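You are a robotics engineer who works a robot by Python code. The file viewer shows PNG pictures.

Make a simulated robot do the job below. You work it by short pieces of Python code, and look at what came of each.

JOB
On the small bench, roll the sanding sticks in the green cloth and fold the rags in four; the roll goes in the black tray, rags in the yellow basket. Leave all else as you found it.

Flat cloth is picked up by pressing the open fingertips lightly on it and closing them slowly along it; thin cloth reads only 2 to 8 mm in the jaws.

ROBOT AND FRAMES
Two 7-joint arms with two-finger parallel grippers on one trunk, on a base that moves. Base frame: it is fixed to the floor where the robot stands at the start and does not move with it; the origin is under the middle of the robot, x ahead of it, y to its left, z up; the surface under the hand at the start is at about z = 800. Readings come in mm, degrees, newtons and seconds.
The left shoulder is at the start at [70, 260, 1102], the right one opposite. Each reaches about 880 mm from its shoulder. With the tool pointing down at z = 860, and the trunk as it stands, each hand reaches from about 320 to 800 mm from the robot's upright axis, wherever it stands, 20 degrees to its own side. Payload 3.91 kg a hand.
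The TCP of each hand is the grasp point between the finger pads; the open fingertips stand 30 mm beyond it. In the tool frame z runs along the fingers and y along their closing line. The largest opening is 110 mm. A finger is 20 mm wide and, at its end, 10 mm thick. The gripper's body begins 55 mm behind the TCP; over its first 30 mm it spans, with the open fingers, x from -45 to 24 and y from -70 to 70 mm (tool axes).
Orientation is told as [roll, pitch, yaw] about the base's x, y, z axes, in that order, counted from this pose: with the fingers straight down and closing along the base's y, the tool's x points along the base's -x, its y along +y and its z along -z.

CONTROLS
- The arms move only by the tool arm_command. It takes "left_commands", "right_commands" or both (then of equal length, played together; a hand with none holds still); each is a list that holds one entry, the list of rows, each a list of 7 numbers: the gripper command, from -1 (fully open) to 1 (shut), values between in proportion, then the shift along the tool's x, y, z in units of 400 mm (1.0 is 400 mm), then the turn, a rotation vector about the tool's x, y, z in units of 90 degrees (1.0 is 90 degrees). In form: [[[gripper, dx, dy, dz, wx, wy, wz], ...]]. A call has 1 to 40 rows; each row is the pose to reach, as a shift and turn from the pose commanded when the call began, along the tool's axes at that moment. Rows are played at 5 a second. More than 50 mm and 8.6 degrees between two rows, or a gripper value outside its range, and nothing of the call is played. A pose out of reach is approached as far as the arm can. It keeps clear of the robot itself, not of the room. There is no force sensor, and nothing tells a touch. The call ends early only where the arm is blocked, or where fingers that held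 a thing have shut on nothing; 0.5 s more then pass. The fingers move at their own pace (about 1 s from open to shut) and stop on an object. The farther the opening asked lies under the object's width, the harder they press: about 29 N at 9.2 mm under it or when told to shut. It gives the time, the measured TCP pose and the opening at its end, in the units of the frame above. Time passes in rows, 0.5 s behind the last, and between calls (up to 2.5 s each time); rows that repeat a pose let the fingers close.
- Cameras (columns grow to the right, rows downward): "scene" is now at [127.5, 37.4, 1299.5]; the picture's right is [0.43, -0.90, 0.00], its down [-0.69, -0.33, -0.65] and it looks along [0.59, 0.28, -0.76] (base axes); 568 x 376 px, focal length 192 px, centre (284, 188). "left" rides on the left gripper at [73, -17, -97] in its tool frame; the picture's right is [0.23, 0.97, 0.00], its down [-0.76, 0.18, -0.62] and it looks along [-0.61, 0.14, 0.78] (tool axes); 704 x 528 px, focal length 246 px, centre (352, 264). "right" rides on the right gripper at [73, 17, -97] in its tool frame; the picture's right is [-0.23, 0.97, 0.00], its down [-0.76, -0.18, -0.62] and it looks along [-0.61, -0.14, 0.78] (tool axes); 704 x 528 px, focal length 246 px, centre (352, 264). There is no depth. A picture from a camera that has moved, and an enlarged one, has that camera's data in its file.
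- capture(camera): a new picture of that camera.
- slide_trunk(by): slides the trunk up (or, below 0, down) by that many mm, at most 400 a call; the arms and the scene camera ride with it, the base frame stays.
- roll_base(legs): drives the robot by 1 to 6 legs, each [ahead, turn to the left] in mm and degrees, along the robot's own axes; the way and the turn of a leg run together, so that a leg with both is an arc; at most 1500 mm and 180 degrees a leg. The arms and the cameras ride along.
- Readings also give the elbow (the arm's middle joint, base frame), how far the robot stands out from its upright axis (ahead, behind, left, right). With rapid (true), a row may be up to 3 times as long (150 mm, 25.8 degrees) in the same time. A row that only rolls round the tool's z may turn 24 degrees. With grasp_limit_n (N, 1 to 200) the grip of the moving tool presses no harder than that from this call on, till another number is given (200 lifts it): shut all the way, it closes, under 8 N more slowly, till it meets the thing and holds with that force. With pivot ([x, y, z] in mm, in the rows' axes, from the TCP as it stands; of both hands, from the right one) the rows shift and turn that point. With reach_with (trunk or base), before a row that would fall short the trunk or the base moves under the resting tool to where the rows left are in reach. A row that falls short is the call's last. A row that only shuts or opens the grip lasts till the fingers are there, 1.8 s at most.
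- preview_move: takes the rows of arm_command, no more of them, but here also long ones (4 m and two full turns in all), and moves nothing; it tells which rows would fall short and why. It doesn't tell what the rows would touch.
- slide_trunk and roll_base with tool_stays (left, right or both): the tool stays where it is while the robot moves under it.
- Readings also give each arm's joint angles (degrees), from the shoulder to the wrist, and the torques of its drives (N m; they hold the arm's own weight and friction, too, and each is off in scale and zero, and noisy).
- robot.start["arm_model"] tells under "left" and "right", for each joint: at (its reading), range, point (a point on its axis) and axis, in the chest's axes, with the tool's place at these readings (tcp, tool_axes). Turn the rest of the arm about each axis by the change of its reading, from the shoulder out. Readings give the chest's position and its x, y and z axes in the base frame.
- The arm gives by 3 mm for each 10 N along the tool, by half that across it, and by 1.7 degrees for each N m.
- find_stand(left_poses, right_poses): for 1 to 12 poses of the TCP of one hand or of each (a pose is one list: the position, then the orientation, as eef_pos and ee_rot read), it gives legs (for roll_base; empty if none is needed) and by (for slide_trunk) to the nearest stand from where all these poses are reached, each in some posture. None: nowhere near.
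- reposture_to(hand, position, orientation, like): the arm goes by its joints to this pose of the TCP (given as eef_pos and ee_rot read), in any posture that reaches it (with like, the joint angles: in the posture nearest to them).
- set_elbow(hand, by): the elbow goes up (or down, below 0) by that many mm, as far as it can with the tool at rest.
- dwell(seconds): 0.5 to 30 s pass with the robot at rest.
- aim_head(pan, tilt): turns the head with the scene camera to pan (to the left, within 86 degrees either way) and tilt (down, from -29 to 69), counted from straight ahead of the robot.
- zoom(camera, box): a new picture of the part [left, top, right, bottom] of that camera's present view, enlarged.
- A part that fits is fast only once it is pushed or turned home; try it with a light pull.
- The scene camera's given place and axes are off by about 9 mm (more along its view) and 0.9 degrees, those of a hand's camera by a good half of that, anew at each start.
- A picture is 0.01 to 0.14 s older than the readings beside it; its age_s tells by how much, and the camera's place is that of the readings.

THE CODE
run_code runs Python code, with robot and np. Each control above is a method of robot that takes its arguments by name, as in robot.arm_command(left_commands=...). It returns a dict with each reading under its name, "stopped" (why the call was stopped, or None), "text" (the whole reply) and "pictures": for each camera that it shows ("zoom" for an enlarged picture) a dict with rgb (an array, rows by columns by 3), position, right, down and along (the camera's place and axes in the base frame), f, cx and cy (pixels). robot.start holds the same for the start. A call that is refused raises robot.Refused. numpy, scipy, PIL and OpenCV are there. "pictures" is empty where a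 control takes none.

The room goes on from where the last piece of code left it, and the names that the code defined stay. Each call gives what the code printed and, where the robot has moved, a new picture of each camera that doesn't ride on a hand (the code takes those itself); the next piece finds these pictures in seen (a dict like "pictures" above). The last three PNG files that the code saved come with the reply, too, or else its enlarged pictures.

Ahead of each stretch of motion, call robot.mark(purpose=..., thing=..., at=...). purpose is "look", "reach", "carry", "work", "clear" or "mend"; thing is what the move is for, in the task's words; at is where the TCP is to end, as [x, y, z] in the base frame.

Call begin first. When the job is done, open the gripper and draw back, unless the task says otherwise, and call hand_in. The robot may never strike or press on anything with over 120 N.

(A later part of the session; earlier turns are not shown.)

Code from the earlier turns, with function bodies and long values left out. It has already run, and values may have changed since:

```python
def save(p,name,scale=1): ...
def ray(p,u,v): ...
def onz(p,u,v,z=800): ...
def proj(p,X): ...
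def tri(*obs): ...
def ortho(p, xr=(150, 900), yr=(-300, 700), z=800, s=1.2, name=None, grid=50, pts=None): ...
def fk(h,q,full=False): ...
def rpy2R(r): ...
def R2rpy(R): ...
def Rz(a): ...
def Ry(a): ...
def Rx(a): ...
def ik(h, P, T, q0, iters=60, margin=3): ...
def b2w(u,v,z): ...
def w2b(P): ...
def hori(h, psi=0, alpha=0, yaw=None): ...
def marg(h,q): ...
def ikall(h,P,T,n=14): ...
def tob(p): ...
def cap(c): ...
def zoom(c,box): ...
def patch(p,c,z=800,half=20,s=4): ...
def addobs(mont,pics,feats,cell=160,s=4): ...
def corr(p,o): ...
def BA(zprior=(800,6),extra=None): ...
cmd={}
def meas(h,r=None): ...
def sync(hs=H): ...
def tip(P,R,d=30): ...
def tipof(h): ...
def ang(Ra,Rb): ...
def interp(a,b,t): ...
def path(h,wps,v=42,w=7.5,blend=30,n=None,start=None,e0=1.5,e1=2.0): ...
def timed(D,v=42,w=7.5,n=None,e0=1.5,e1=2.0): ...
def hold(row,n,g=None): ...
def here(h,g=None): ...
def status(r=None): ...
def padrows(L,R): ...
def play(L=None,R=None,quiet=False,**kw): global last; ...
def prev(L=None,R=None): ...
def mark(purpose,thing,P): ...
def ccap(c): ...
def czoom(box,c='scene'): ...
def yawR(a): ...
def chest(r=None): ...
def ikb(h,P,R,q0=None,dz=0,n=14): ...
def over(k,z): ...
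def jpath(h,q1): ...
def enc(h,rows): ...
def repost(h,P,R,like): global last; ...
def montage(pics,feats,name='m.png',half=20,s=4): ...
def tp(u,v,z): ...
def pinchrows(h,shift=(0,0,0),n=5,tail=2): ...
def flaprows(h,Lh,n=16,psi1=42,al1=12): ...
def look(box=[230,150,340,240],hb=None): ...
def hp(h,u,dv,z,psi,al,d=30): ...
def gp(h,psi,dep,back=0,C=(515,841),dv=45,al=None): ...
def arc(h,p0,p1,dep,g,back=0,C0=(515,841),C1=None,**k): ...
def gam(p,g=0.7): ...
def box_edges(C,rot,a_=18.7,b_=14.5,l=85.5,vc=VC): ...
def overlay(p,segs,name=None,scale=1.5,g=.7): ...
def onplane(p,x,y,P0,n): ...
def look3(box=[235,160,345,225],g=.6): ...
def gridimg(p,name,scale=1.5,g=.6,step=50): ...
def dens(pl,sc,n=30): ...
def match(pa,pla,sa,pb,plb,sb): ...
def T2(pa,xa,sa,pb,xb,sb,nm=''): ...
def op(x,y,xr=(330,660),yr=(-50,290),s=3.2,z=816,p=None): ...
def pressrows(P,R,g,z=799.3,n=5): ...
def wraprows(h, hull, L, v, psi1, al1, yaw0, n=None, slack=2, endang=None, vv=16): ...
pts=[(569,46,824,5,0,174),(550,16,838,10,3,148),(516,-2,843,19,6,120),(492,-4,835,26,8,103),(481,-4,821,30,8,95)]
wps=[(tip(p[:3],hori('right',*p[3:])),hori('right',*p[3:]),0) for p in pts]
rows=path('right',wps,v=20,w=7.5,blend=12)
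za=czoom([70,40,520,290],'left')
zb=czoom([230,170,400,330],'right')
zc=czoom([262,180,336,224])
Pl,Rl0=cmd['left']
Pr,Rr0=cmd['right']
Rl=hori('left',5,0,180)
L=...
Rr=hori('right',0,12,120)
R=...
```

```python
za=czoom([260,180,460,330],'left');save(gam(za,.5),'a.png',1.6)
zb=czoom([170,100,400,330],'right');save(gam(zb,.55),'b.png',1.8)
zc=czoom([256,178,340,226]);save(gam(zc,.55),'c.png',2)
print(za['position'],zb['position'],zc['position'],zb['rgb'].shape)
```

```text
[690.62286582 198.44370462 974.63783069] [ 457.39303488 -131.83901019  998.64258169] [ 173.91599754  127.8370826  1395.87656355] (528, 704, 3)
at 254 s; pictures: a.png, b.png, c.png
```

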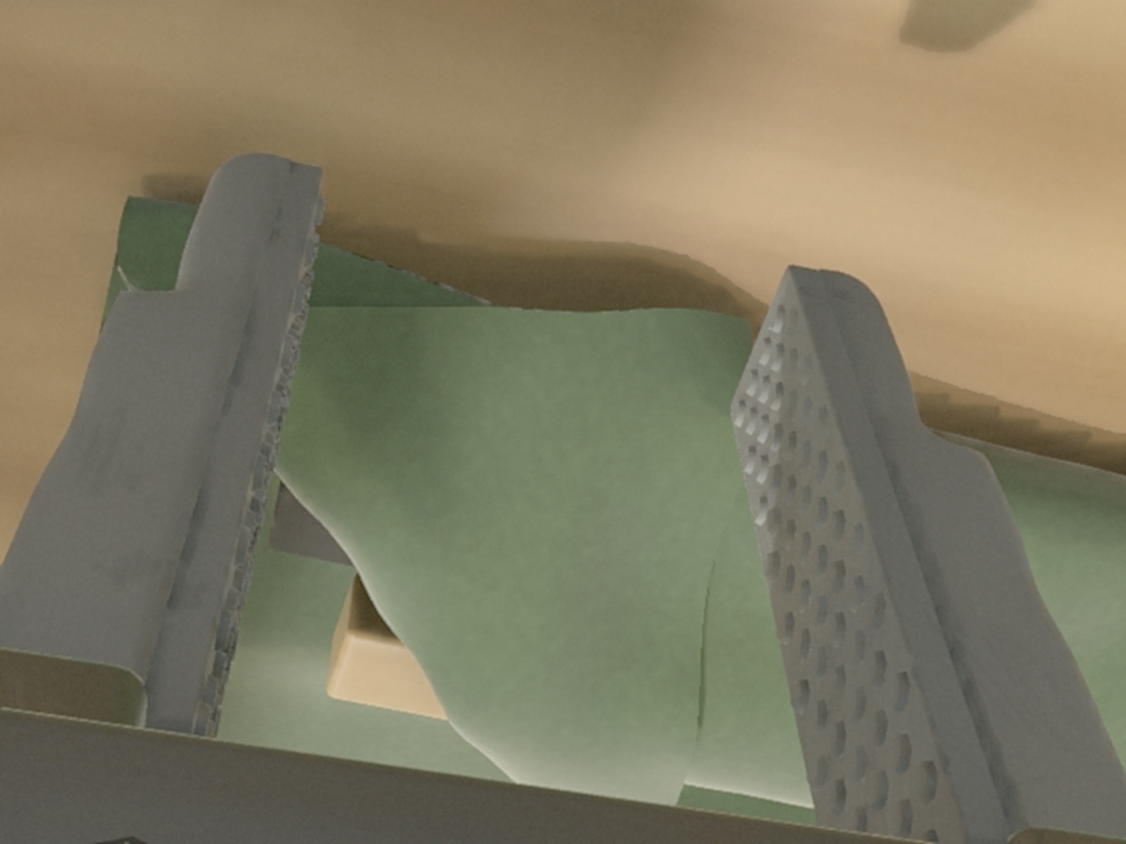

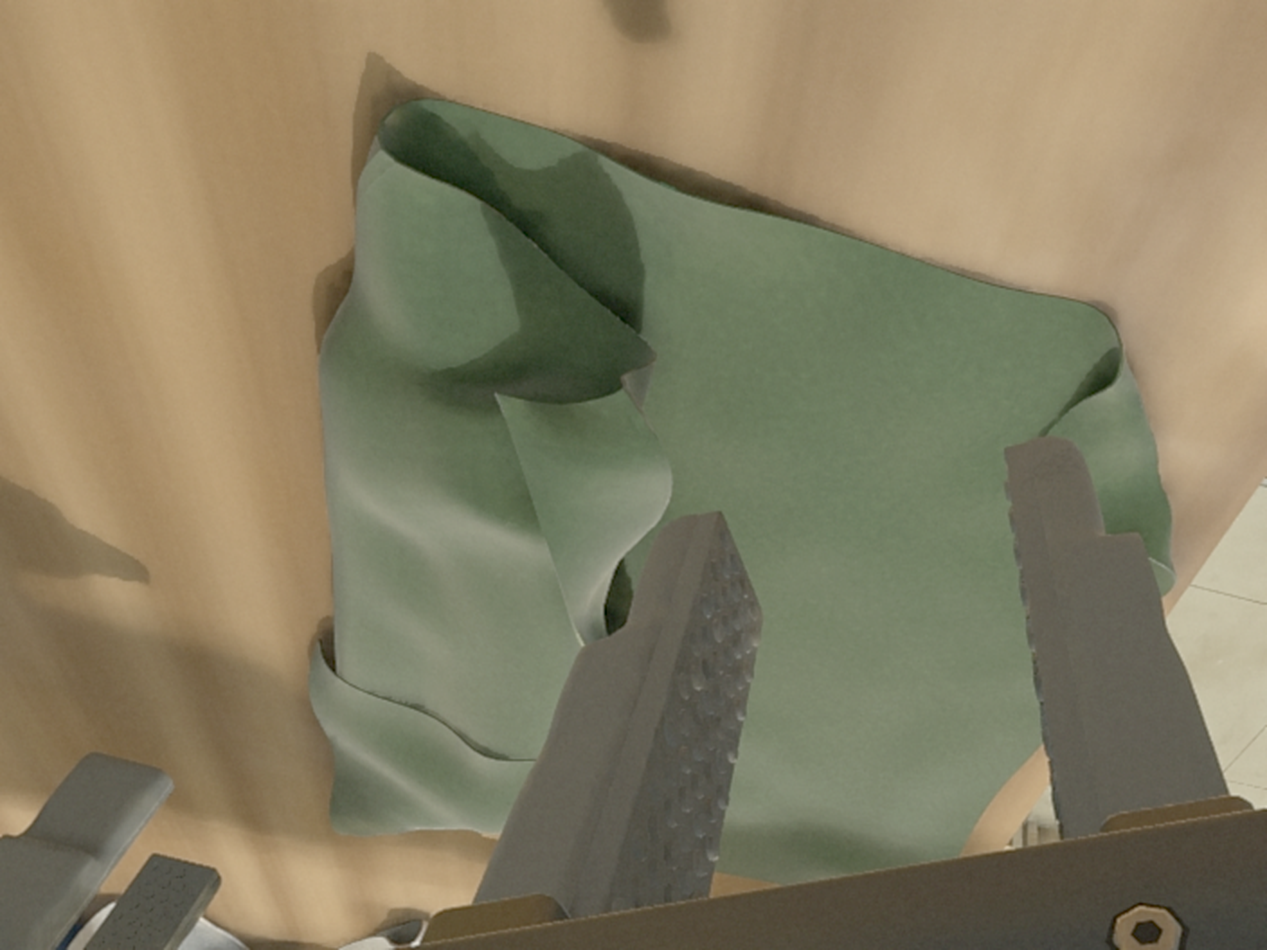

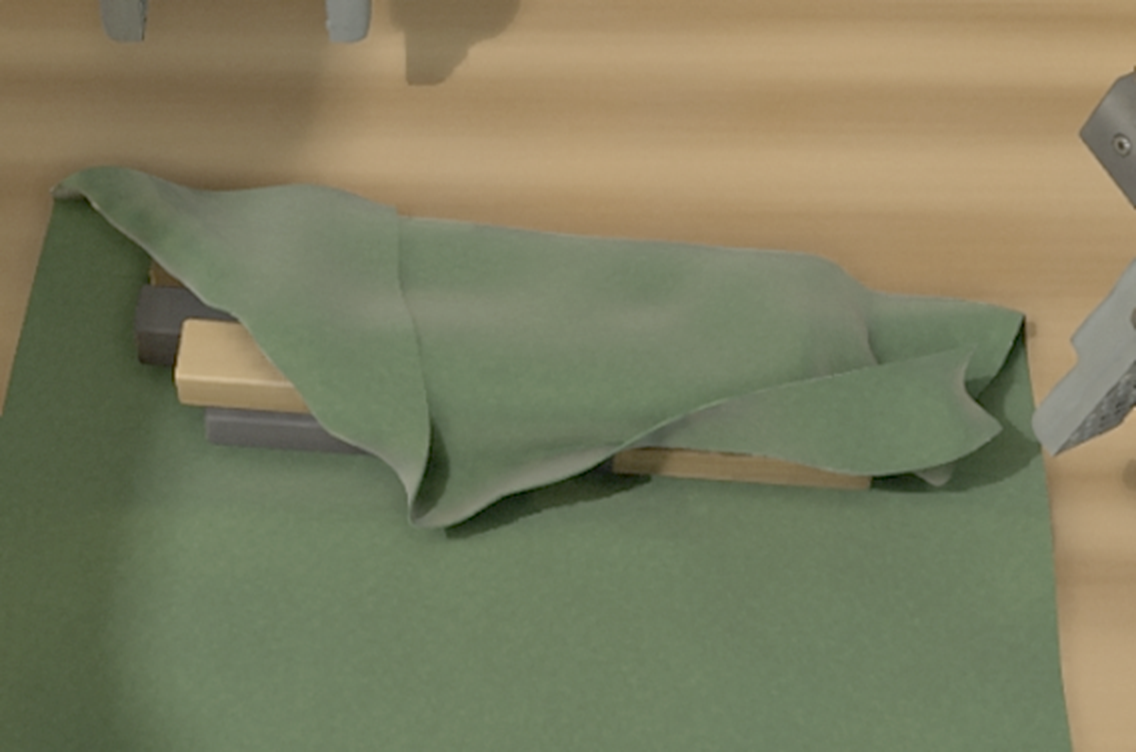

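```python
T2(zb,(496,393),1.8,zc,(971,348),2,'Rcorner')
T2(zb,(622,378),1.8,zc,(1000,428),2,'R2')
T2(zb,(655,353),1.8,zc,(940,484),2,'R3')
T2(zb,(382,135),1.8,zc,(1024,313),2,'Rbase')
print('R far edge')
match(zb,[(510,440),(530,500),(550,560),(575,630)],1.8,zc,[(971,348),(880,366),(780,386),(700,407),(640,437),(560,470),(480,505)],2)
print('L side edge')
match(za,[(320,308),(400,307),(480,307),(560,310),(650,309),(700,310),(748,320)],1.6,zc,[(55,190),(80,170),(120,167),(170,182),(210,190),(260,188),(300,184),(350,193),(398,210)],2)
print('L far edge')
match(zb,[(318,640),(330,670),(360,692),(420,706),(470,745),(520,760)],1.8,zc,[(398,205),(399,270),(415,330),(428,400),(428,460),(415,510)],2)
for nm,q in [('Fb',(130,198)),('Fb',(330,246)),('Fb',(480,298)),('Fb',(940,432)),('Fb',(1120,474)),('bulge',(650,309)),('b2',(748,320)),('s',(480,307))]:
    print(nm,[onz(za,q[0]/1.6,q[1]/1.6,z).round(1).tolist() for z in (801,805,810,820)])
for nm,q,z in [('L2 near bottom left',(208,444),801.6),('L2 nb right',(868,489),801.6),('brown top near left',(177,368),831),('brown top far left',(183,321),831),('L1 top near',(138,318),820.5),('L1 top far',(142,288),820.5)]:
    print(nm,onz(zc,q[0]/2,q[1]/2,z).round(1))
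```

```text
Rcorner [507.   -6.9 846.7] 0.4
R2 [486.9 -12.9 841.3] 0.2
R3 [485.2  -2.3 816.1] 0.1
Rbase [536.6 -30.  814.5] 0.3
R far edge
(np.float64(510.0), np.float64(440.0)) [516.2  35.  810.9] 0.2 (780, 386)
(np.float64(530.0), np.float64(500.0)) [507.3  37.4 826. ] 0.2 (780, 386)
(np.float64(550.0), np.float64(560.0)) [498.9  39.7 840.3] 0.1 (780, 386)
(np.float64(575.0), np.float64(630.0)) [487.6  32.3 864.2] 0.0 (827, 377)
L side edge
(np.float64(320.0), np.float64(308.0)) [573.3 200.8 820.4] 0.1 (155, 178)
(np.float64(400.0), np.float64(307.0)) [573.1 190.  816.4] 0.1 (195, 187)
(np.float64(480.0), np.float64(307.0)) [574.1 178.9 814.2] 0.2 (237, 189)
(np.float64(560.0), np.float64(310.0)) [575.8 167.4 813.4] 0.1 (280, 186)
(np.float64(650.0), np.float64(309.0)) [576.9 154.2 810.5] 0.0 (328, 189)
(np.float64(700.0), np.float64(310.0)) [576.6 146.2 807.8] 0.1 (358, 196)
(np.float64(748.0), np.float64(320.0)) [574.8 137.8 805.3] 0.1 (388, 207)
L far edge
(np.float64(318.0), np.float64(640.0)) [574.8 135.1 805.3] 0.0 (398, 207)
(np.float64(330.0), np.float64(670.0)) [567.5 134.9 815. ] 0.1 (398, 209)
(np.float64(360.0), np.float64(692.0)) [557.2 134.7 820.7] 0.3 (398, 229)
(np.float64(420.0), np.float64(706.0)) [539.8 133.5 821.9] 0.1 (402, 282)
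(np.float64(469.99999999999994), np.float64(745.0)) [521.9 130.8 833.2] 0.3 (412, 318)
(np.float64(520.0), np.float64(760.0)) [507.2 128.4 836.4] 0.2 (421, 360)
Fb [[571.7, 230.6, 801.0], [574.5, 229.9, 805.0], [577.9, 229.0, 810.0], [584.7, 227.1, 820.0]]
Fb [[570.3, 201.2, 801.0], [573.1, 201.2, 805.0], [576.5, 201.1, 810.0], [583.4, 200.9, 820.0]]
Fb [[566.2, 177.5, 801.0], [569.1, 178.0, 805.0], [572.7, 178.6, 810.0], [579.8, 179.8, 820.0]]
Fb [[557.4, 97.5, 801.0], [560.5, 99.9, 805.0], [564.3, 102.8, 810.0], [572.0, 108.6, 820.0]]
Fb [[555.8, 63.8, 801.0], [558.9, 66.9, 805.0], [562.8, 70.7, 810.0], [570.5, 78.5, 820.0]]
bulge [[570.3, 151.6, 801.0], [573.1, 152.7, 805.0], [576.6, 154.0, 810.0], [583.5, 156.7, 820.0]]
b2 [[571.9, 136.2, 801.0], [574.6, 137.7, 805.0], [578.0, 139.5, 810.0], [584.9, 143.0, 820.0]]
s [[564.6, 177.2, 801.0], [567.5, 177.7, 805.0], [571.1, 178.3, 810.0], [578.4, 179.5, 820.0]]
L2 near bottom left [502.  183.6 801.6]
L2 nb right [491.2  13.1 801.6]
brown top near left [507.5 189.9 831. ]
brown top far left [521.4 189.2 831. ]
L1 top near [528.7 202.2 820.5]
L1 top far [537.9 201.8 820.5]
at 254 s; pictures: none, as the robot has not moved
```

```python
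Rl=hori('left',4,0,176)
L=path('left',[(tip((580,149,822),Rl),Rl,46),(tip((575.7,149,801.0),Rl),Rl,46)],v=12,w=7.5,blend=8,e0=1,e1=2.5)
L+=hold(L[-1],1)
L+=[(tip((575.7-.3*k/5,149-4*k/5,801.0),Rl),Rl,46*(1-k/5)) for k in range(1,6)]
L+=hold(L[-1],1,0)
Ra=hori('right',15,8,110);Rb=hori('right',0,12,100)
R=path('right',[(tip((520,2,872),Ra),Ra,0),(tip((528,10,839.5),Ra),Ra,0),(tip((480,8,838.5),Ra),Ra,0),(tip((455,4,830),Ra),Ra,0),(tip((410,-10,880),Rb),Rb,0)],v=20,w=6,blend=[14,5,8,10,10])
prev(L,R)
mark('work','green cloth',L[-1][0])
play(L,R)
V=look3([240,165,350,238])
```

```text
16 rows: every row is in reach
NOTE ["left joints allow a turn about the tool's z of: [170.0, -190.0]", "right joints allow a turn about the tool's z of: [70.0, -260.0]"]
left tip [574.4 144.9 801.9] dev [-0.9  0.1  0.9] 0.3 gap 1.8 q [94, -6, -124, 75, -58, 17, -12] elb [ 490.  329. 1212.]
right tip [409.4 -10.7 879.9] dev [-0.7 -0.8 -0.1] 0.3 gap 0.0 q [95, 31, -106, 138, -66, -11, 96] elb [ 467. -293. 1224.]
t 257.2 stopped None chest z 1202.9
at 257 s; pictures: scene, a.png, b.png, c.png
```

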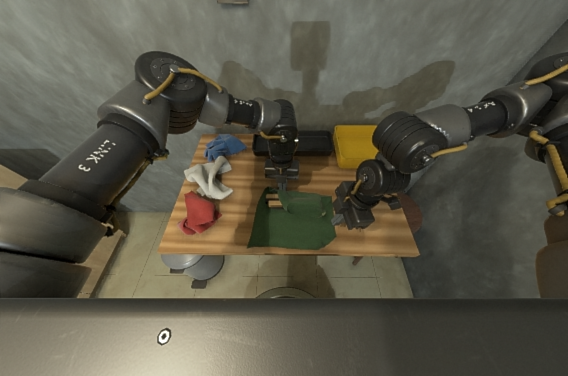

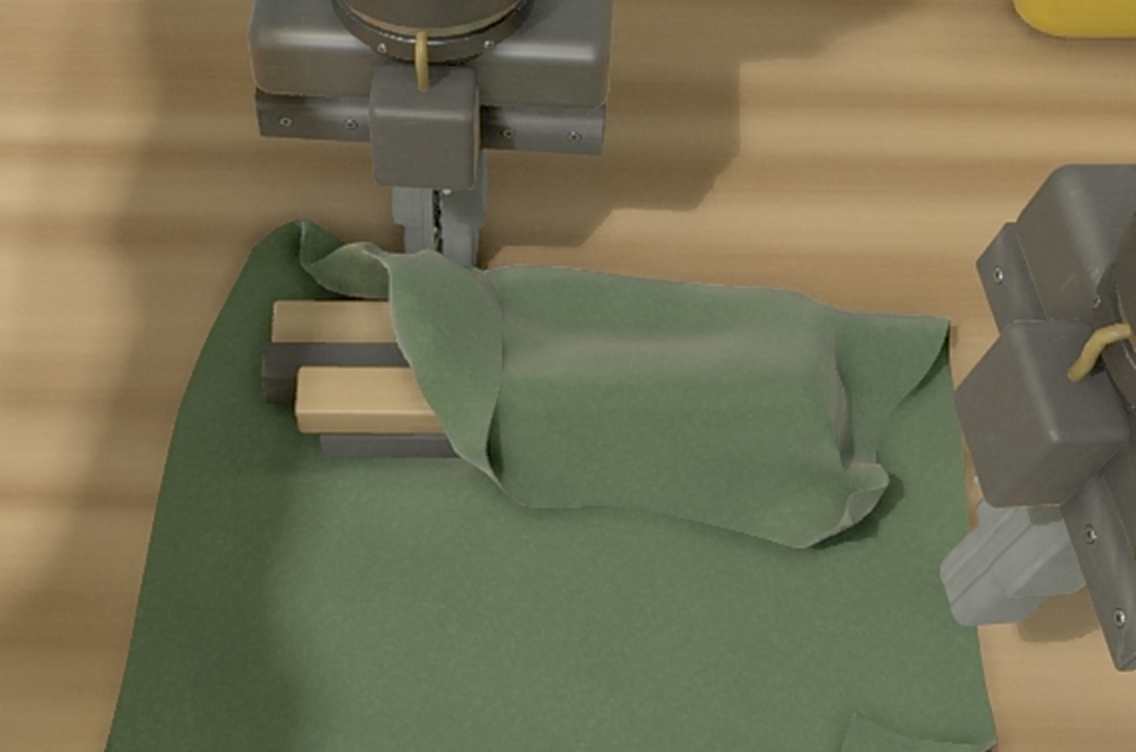

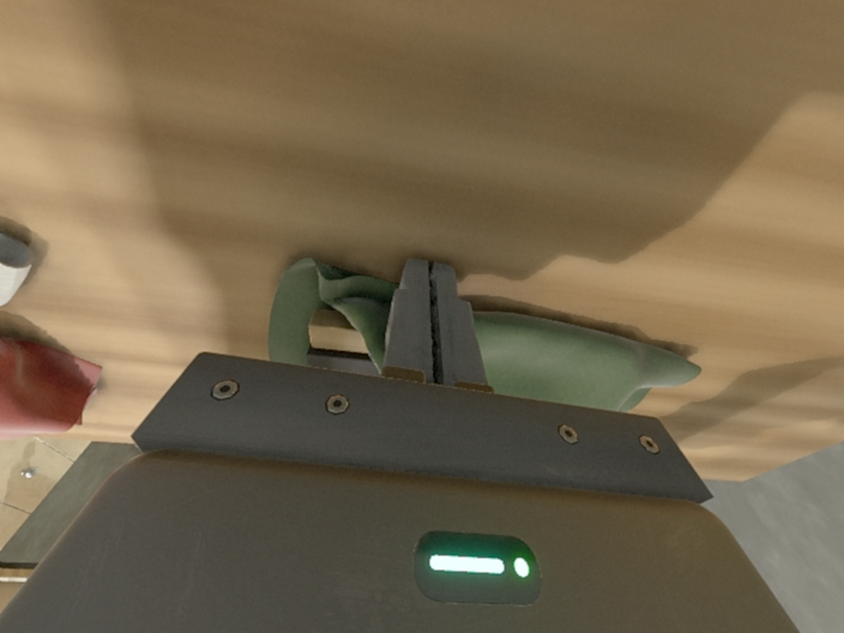

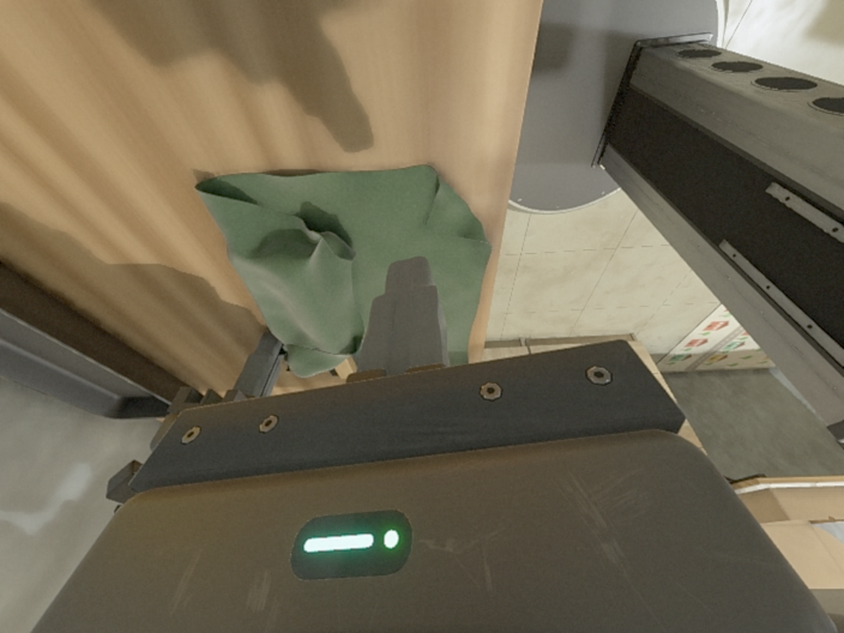

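```python
pts=[(576,152,822,5,0,180),(560,186,842,8,3,204),(528,210,848,14,6,230)]
wps=[(tip(p[:3],hori('left',*p[3:])),hori('left',*p[3:]),0) for p in pts]
rows=path('left',wps,v=20,w=7.5,blend=12)
prev(rows,None)
mark('work','green cloth',rows[-1][0])
play(rows,None)
V=look3([240,165,350,238])
```

```text
10 rows: every row is in reach
NOTE ["left joints allow a turn about the tool's z of: [220.0, -140.0]"]
left tip [527.4 209.7 847.6] dev [-0.7 -0.2 -0.3] 0.3 gap 1.8 q [93, 12, -110, 90, -68, 18, 38] elb [ 490.  443. 1212.]
right tip [409.6 -10.5 879.4] dev [-0.5 -0.6 -0.6] 0.2 gap 0.0 q [95, 31, -106, 138, -66, -11, 96] elb [ 467. -293. 1223.]
t 259.7 stopped None chest z 1201.7
at 260 s; pictures: scene, a.png, b.png, c.png
```

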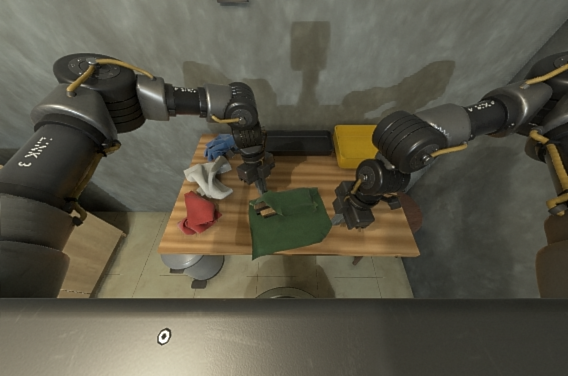

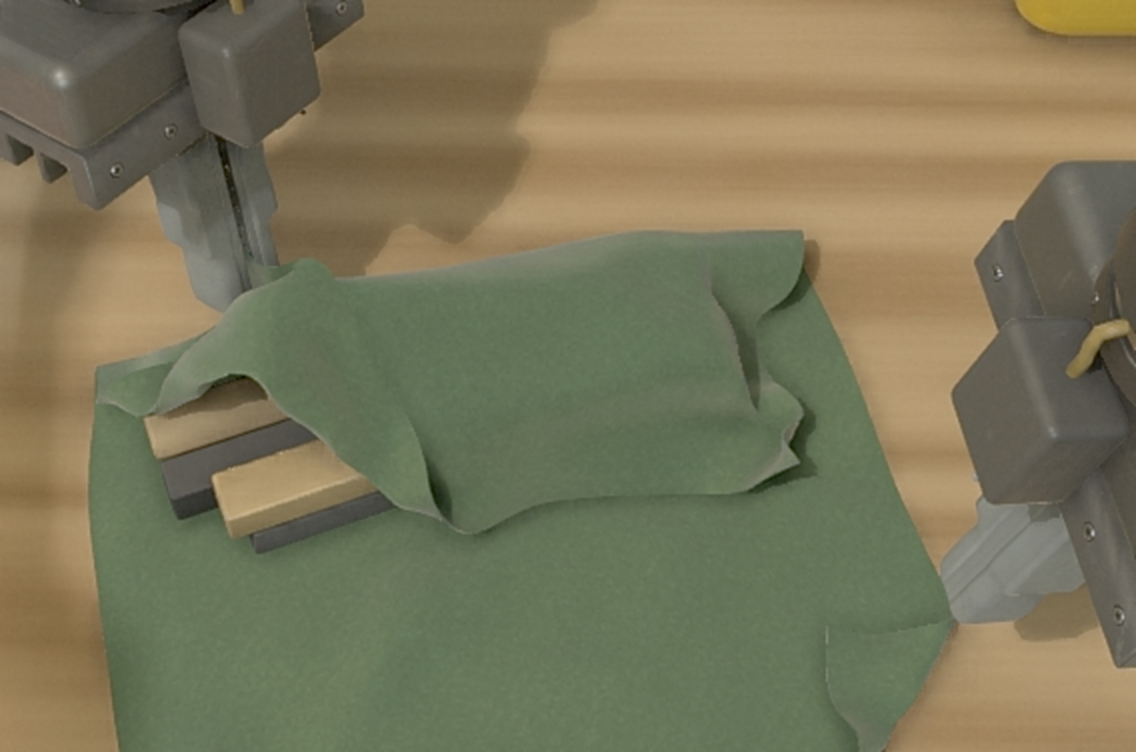

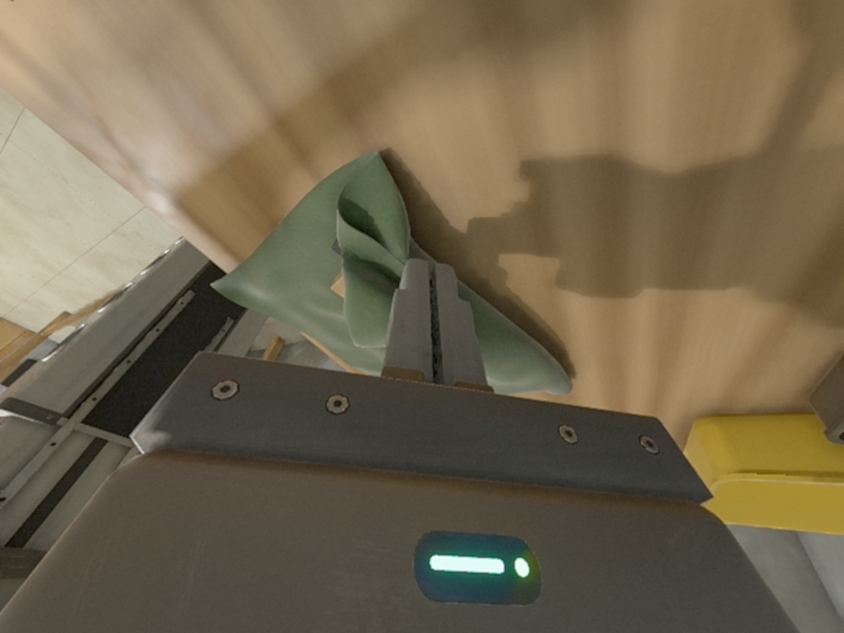

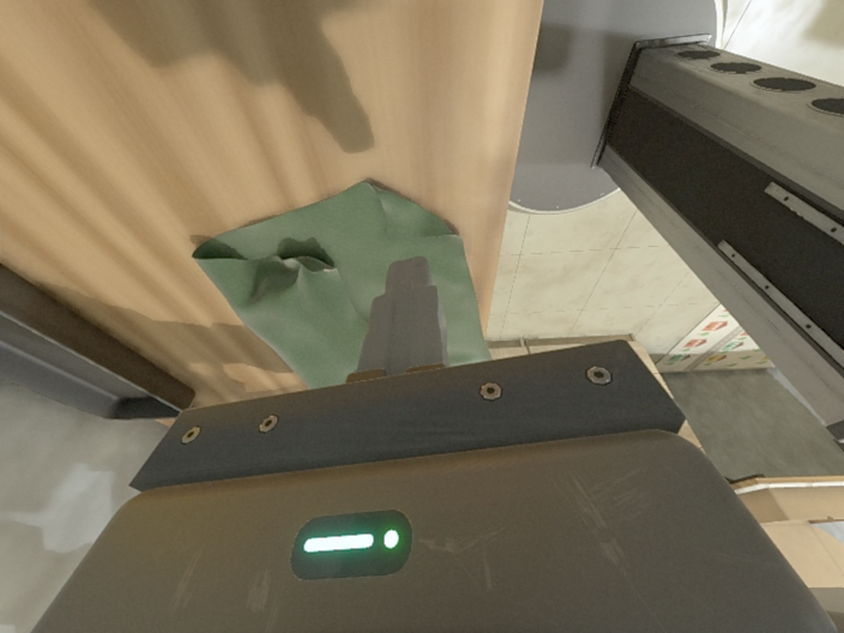

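```python
za=czoom([240,110,420,300],'left');save(gam(za,.5),'a.png',1.8)
zb=czoom([235,175,345,270]);save(gam(zb,.55),'b.png',2)
zc=czoom([246,180,300,222]);save(gam(zc,.55),'c.png',2)
print(za['position'],zb['position'],zc['position'],zb['rgb'].shape)
```

```text
[588.17399643 294.21880276 959.19648086] [ 174.1330127   127.89200863 1393.07736789] [ 174.1330127   127.89200863 1393.07736789] (376, 568, 3)
at 260 s; pictures: a.png, b.png, c.png
```

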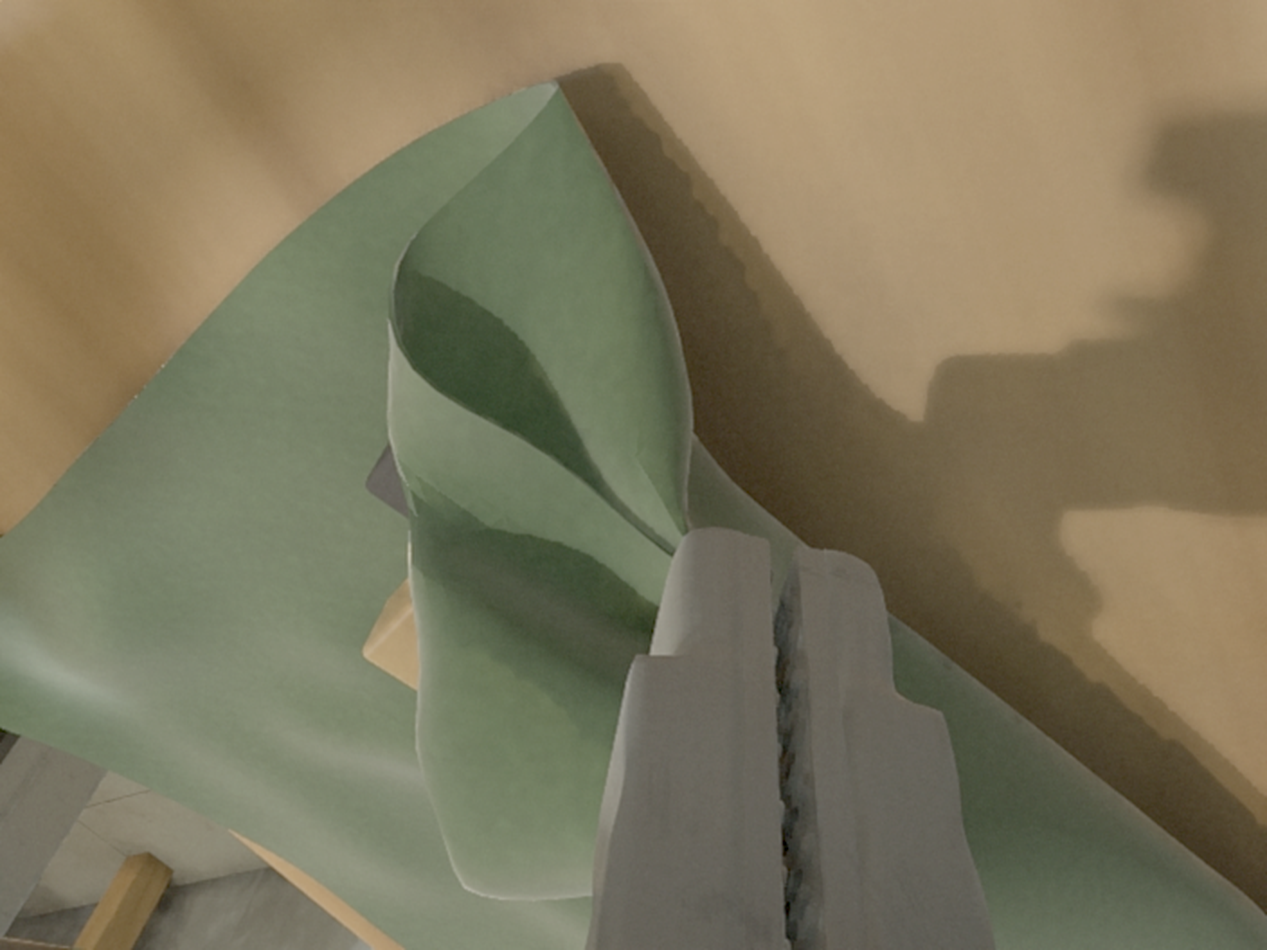

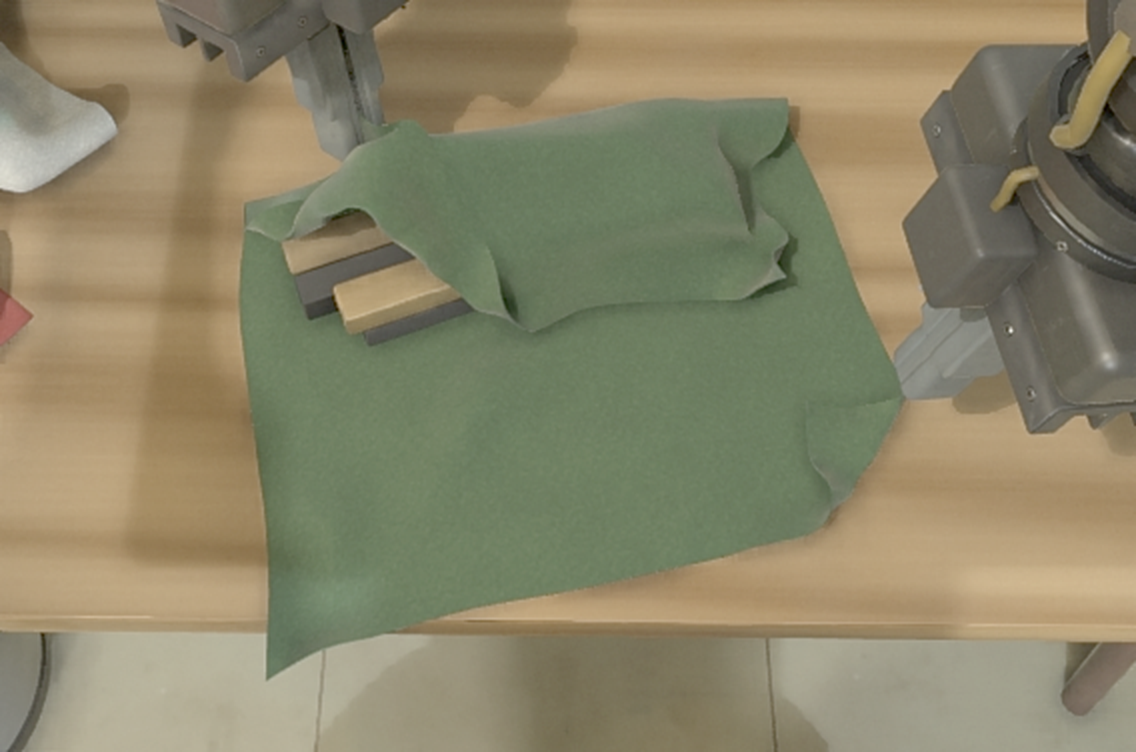

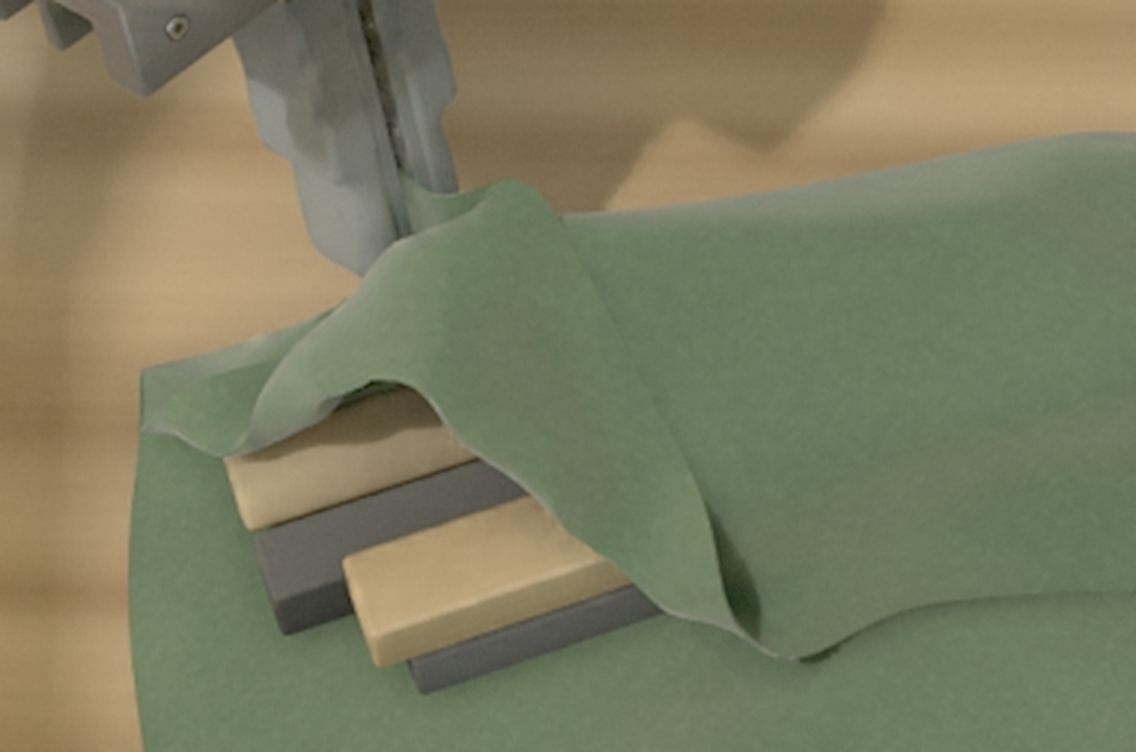

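```python
Pl,Rl0=cmd['left']
Rl=hori('left',14,8,235)
L=hold((Pl,Rl0,0),2,30)+path('left',[(tip((548,222,866),Rl),Rl,30)],v=20)
mark('mend','green cloth',L[-1][0])
play(L,None)
za=czoom([200,110,480,330],'left');save(gam(za,.5),'a.png',1.8)
zb=czoom([200,170,340,330],'right');save(gam(zb,.55),'b.png',1.5)
zc=czoom([246,180,300,222]);save(gam(zc,.55),'c.png',2)
```

```text
NOTE ["left joints allow a turn about the tool's z of: [230.0, -130.0]"]
left tip [547.7 221.7 866.2] dev [-0.4 -0.3  0.3] 0.2 gap 29.8 q [94, 14, -109, 87, -69, 21, 39] elb [ 488.  455. 1221.]
right tip [409.5 -10.5 879.5] dev [-0.6 -0.6 -0.5] 0.2 gap 0.0 q [95, 31, -106, 138, -66, -11, 96] elb [ 467. -293. 1223.]
t 261.7 stopped None chest z 1201.7
at 262 s; pictures: scene, a.png, b.png, c.png
```

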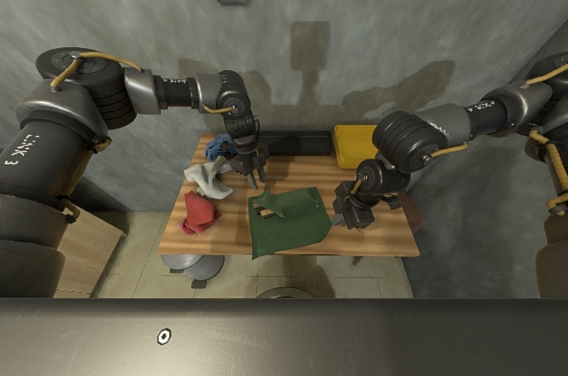

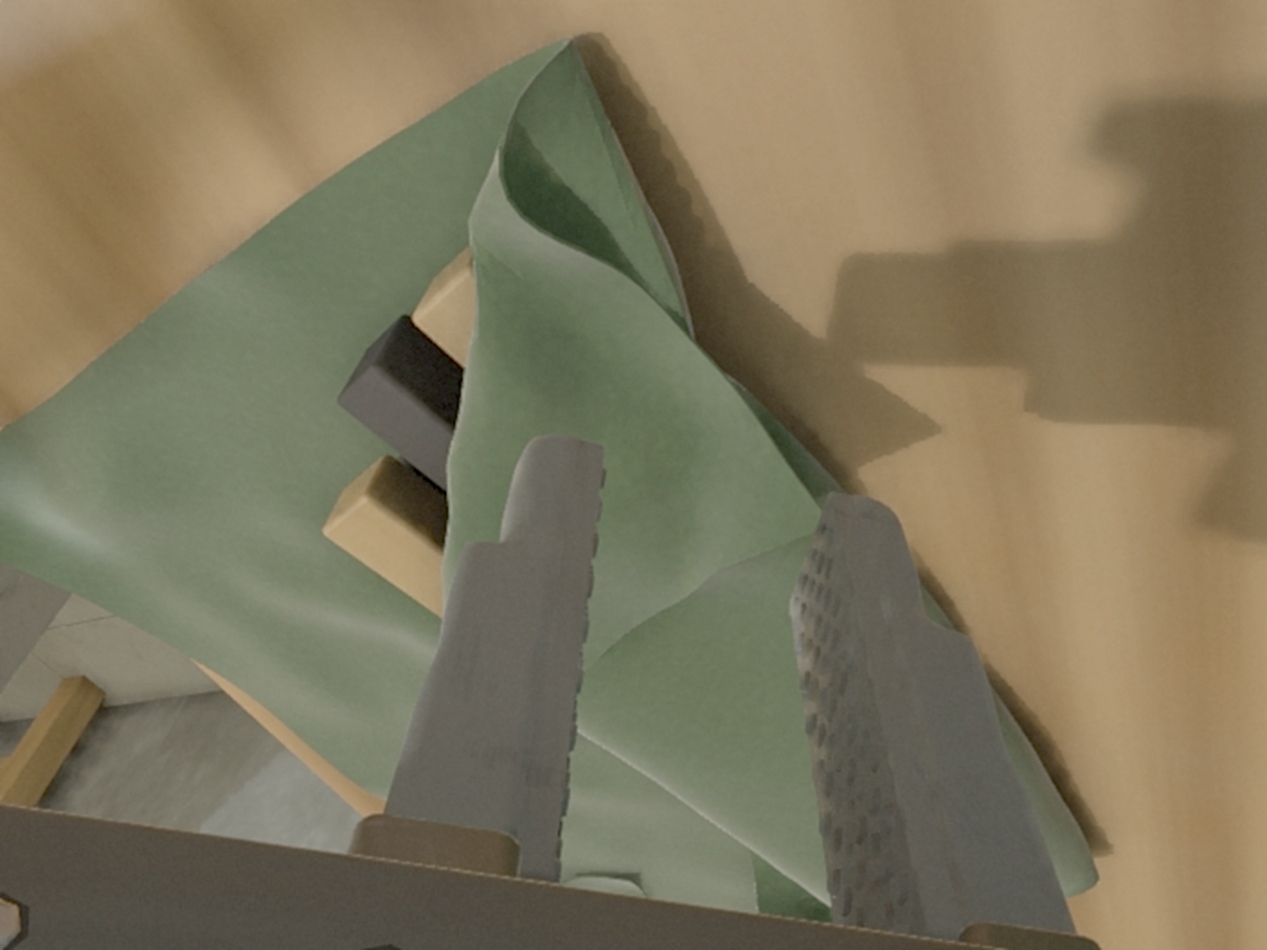

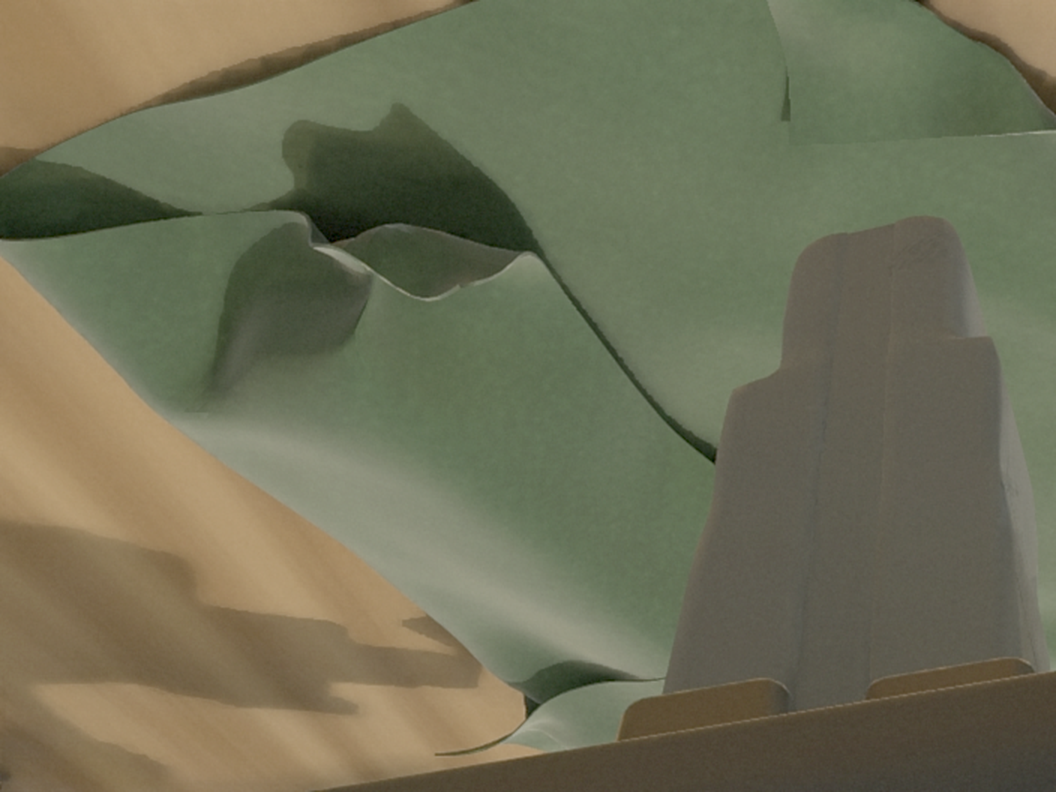

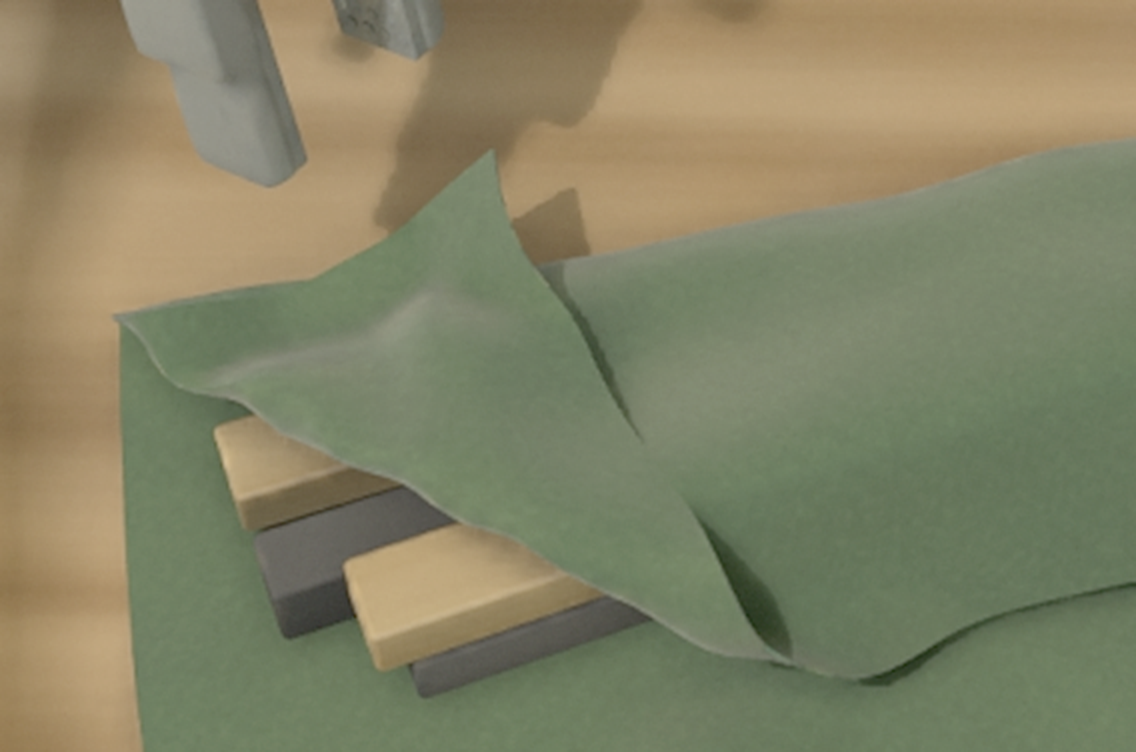

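```python
T2(zb,(437,753),1.5,zc,(493,151),2,'Lcorner')
T2(za,(828,520),1.8,zc,(493,151),2,'Lcorner L')
T2(za,(572,40),1.8,zc,(116,317),2,'Lbase')
T2(za,(325,529),1.8,zc,(376,640),2,'brown tn')
T2(za,(386,457),1.8,zc,(345,565),2,'brown tf')
T2(za,(339,402),1.8,zc,(277,600),2,'L1 tn')
T2(za,(378,359),1.8,zc,(255,540),2,'L1 tf')
T2(za,(412,318),1.8,zc,(240,500),2,'red tn')
print('side edge')
match(za,[(520,100),(500,160),(515,205),(560,243),(620,270),(690,335),(750,410),(800,480)],1.8,zc,[(116,317),(150,345),(175,385),(230,375),(315,276),(390,236),(450,185),(493,151)],2)
print('far edge')
match(za,[(800,540),(760,555),(720,572),(660,610),(600,655)],1.8,zc,[(493,151),(505,215),(540,272),(580,335),(640,440),(690,505),(730,585),(780,660)],2)
print('fold')
match(za,[(472,220),(478,300),(462,400),(448,480),(445,580)],1.8,zc,[(175,385),(240,400),(280,432),(400,478),(460,520),(520,542),(600,590),(700,647),(780,662)],2)
for q in [(620,140),(685,300),(740,385),(830,480),(1000,705),(1090,860)]: print([onz(za,q[0]/1.8,q[1]/1.8,z).round(1).tolist() for z in (803,810)])
for q,z in [((424,695),801.6),((645,623),801.6),((376,640),831),((560,572),831)]: print(onz(zc,q[0]/2,q[1]/2,z).round(1))
```

```text
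Lcorner [555.6 193.3 836.5] 0.0
Lcorner L [555.  193.1 837.5] 0.2
Lbase [534.2 269.5 807.7] 0.3
brown tn [451.7 208.3 831.3] 0.1
brown tf [470.4 216.6 824.1] 0.3
L1 tn [465.3 228.8 820. ] 0.2
L1 tf [478.3 234.5 818.9] 0.1
red tn [488.2 238.9 816.3] 0.0
side edge
(np.float64(520.0), np.float64(100.0)) [527.4 267.1 818.5] 0.1 (116, 317)
(np.float64(500.0), np.float64(160.0)) [521.1 260.9 820.8] 0.0 (142, 338)
(np.float64(515.0), np.float64(205.0)) [516.  251.  813.3] 0.1 (195, 381)
(np.float64(560.0), np.float64(243.0)) [520.1 242.8 813. ] 0.3 (238, 365)
(np.float64(620.0), np.float64(270.0)) [528.9 236.2 814.9] 0.3 (275, 322)
(np.float64(690.0), np.float64(335.0)) [538.4 224.6 821.1] 0.1 (335, 265)
(np.float64(750.0), np.float64(410.0)) [545.3 210.7 826.2] 0.2 (406, 222)
(np.float64(800.0), np.float64(480.00000000000006)) [551.6 199.5 833.5] 0.0 (461, 176)
far edge
(np.float64(800.0), np.float64(540.0)) [550.1 192.3 840.8] 0.0 (495, 162)
(np.float64(760.0), np.float64(555.0)) [542.1 190.5 840.9] 0.0 (501, 196)
(np.float64(720.0), np.float64(572.0)) [532.3 185.8 838.6] 0.0 (524, 245)
(np.float64(660.0), np.float64(610.0)) [513.7 173.5 833.7] 0.1 (584, 342)
(np.float64(600.0), np.float64(655.0)) [495.9 164.3 835.4] 0.0 (628, 419)
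fold
(np.float64(472.0), np.float64(220.0)) [511.2 253.4 820. ] 0.0 (175, 385)
(np.float64(478.0), np.float64(300.0)) [506.6 241.9 823.3] 0.0 (229, 398)
(np.float64(462.00000000000006), np.float64(400.0)) [495.4 226.7 827.1] 0.1 (300, 440)
(np.float64(448.0), np.float64(480.00000000000006)) [487.3 214.8 833.4] 0.1 (356, 461)
(np.float64(445.0), np.float64(580.0)) [473.5 192.8 835.6] 0.0 (468, 523)
[[533.4, 251.8, 803.0], [536.2, 254.2, 810.0]]
[[532.9, 221.5, 803.0], [535.7, 225.2, 810.0]]
[[536.6, 201.2, 803.0], [539.2, 205.7, 810.0]]
[[547.0, 173.9, 803.0], [549.2, 179.5, 810.0]]
[[568.6, 92.6, 803.0], [569.9, 101.5, 810.0]]
[[582.1, 13.9, 803.0], [582.9, 26.0, 810.0]]
[455.  202.6 801.6]
[470.6 161.5 801.6]
[451.8 208.4 831. ]
[466.  175.8 831. ]
at 262 s; pictures: none, as the robot has not moved
```

```python
Ra=hori('left',20,4,240);Rb=hori('left',12,8,250)
L=path('left',[(tip((580,196,850),Ra),Ra,0),(tip((577,187,819),Ra),Ra,0),(tip((552,199,823.5),Ra),Ra,0),(tip((536,208,827),Ra),Ra,0),(tip((478,240,827),Ra),Ra,0),(tip((452,256,815),Rb),Rb,0),(tip((420,268,813),Rb),Rb,0),(tip((400,275,850),Rb),Rb,0)],v=18,w=6,blend=[12,8,5,6,8,8,10,10])
prev(L,None)
mark('work','green cloth',L[-1][0])
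play(L,None)
V=look3([235,175,345,270])
```

```text
19 rows: every row is in reach
NOTE ["left joints allow a turn about the tool's z of: [250.0, -90.0]"]
left tip [399.1 275.1 849.4] dev [-1.   0.  -0.6] 0.2 gap 0.0 q [90, 28, -106, 126, -68, 2, 77] elb [ 461.  544. 1193.]
right tip [409.5 -10.4 879.5] dev [-0.5 -0.5 -0.5] 0.2 gap 0.0 q [95, 31, -106, 138, -66, -11, 95] elb [ 467. -293. 1223.]
t 265.9 stopped None chest z 1203.0
at 266 s; pictures: scene, a.png, b.png, c.png
```

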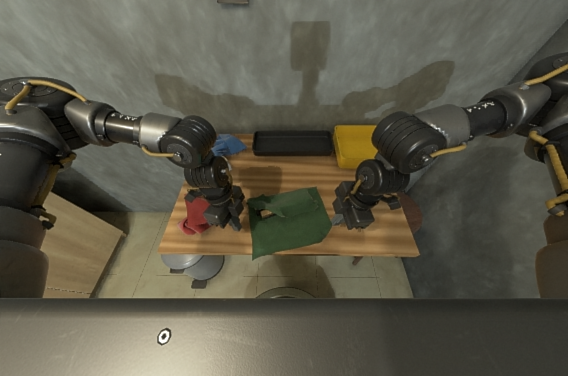

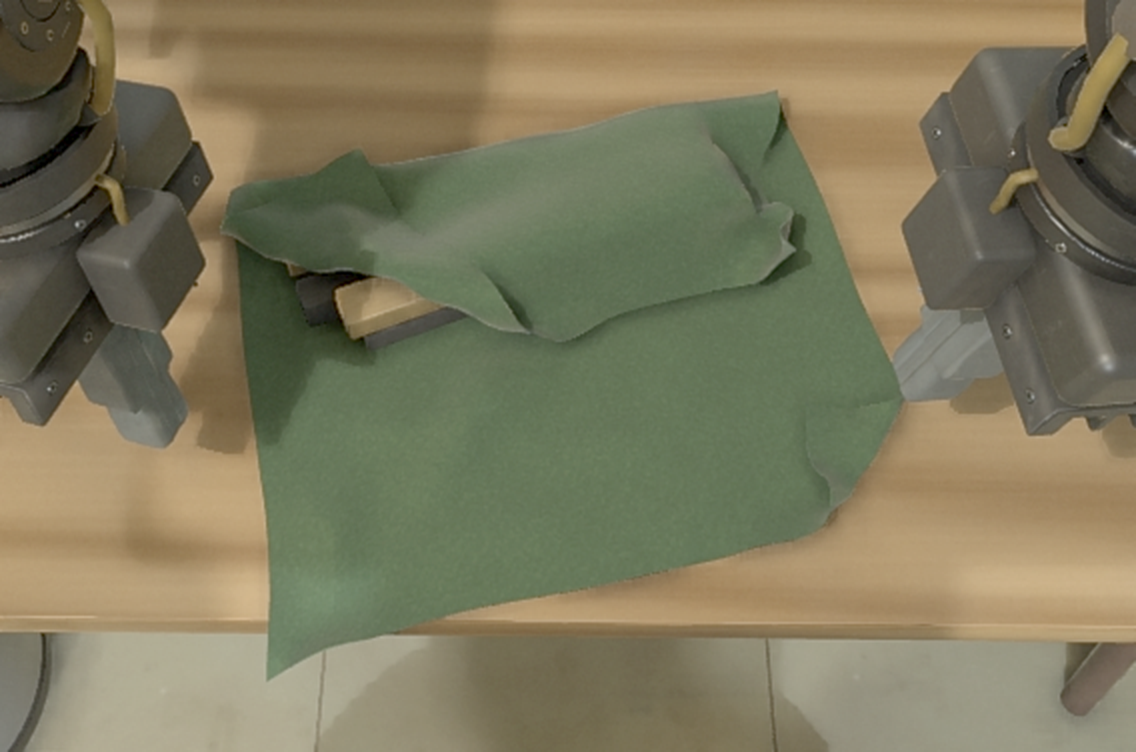

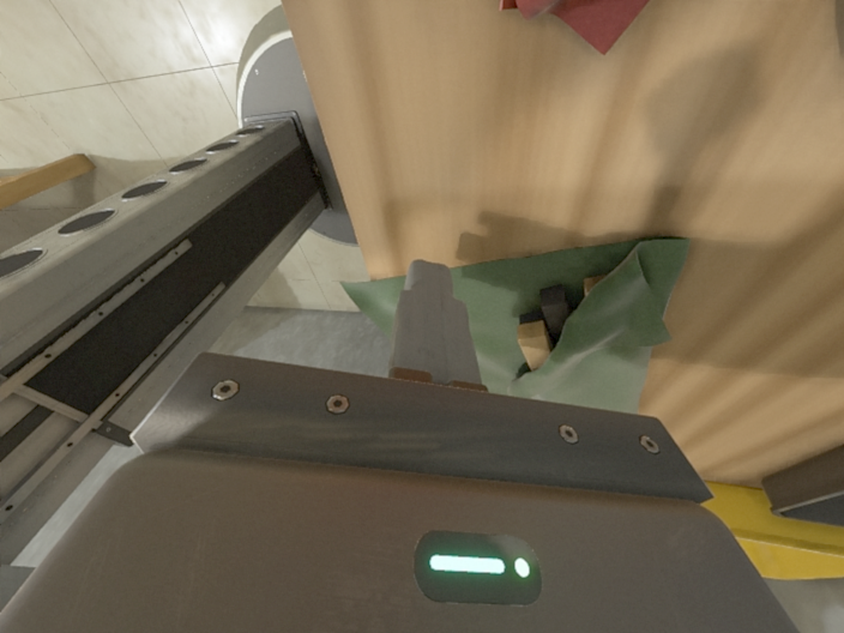

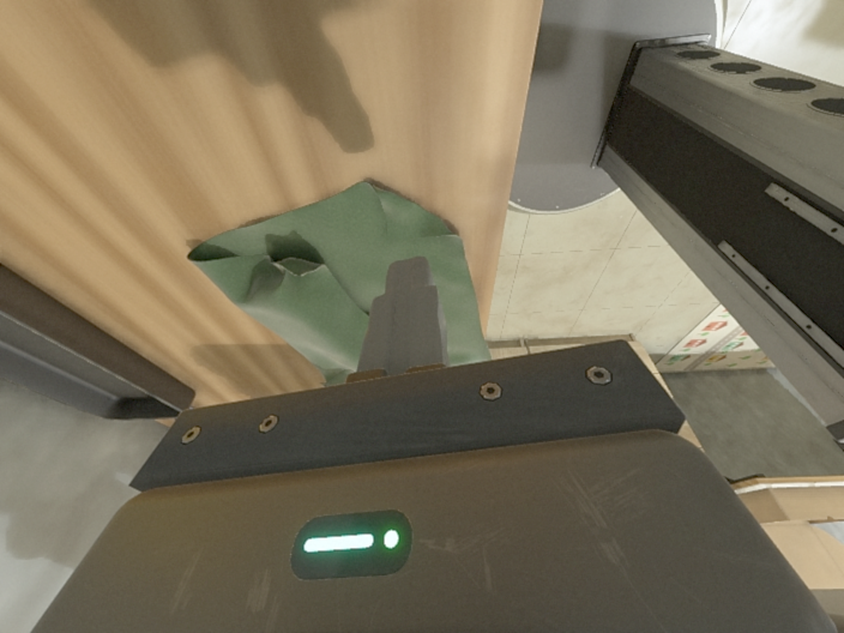

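```python
za=czoom([410,180,610,340],'left');save(gam(za,.5),'a.png',1.8)
zc=czoom([246,180,300,222]);save(gam(zc,.55),'c.png',2)
```

```text
at 266 s; pictures: a.png, c.png
```

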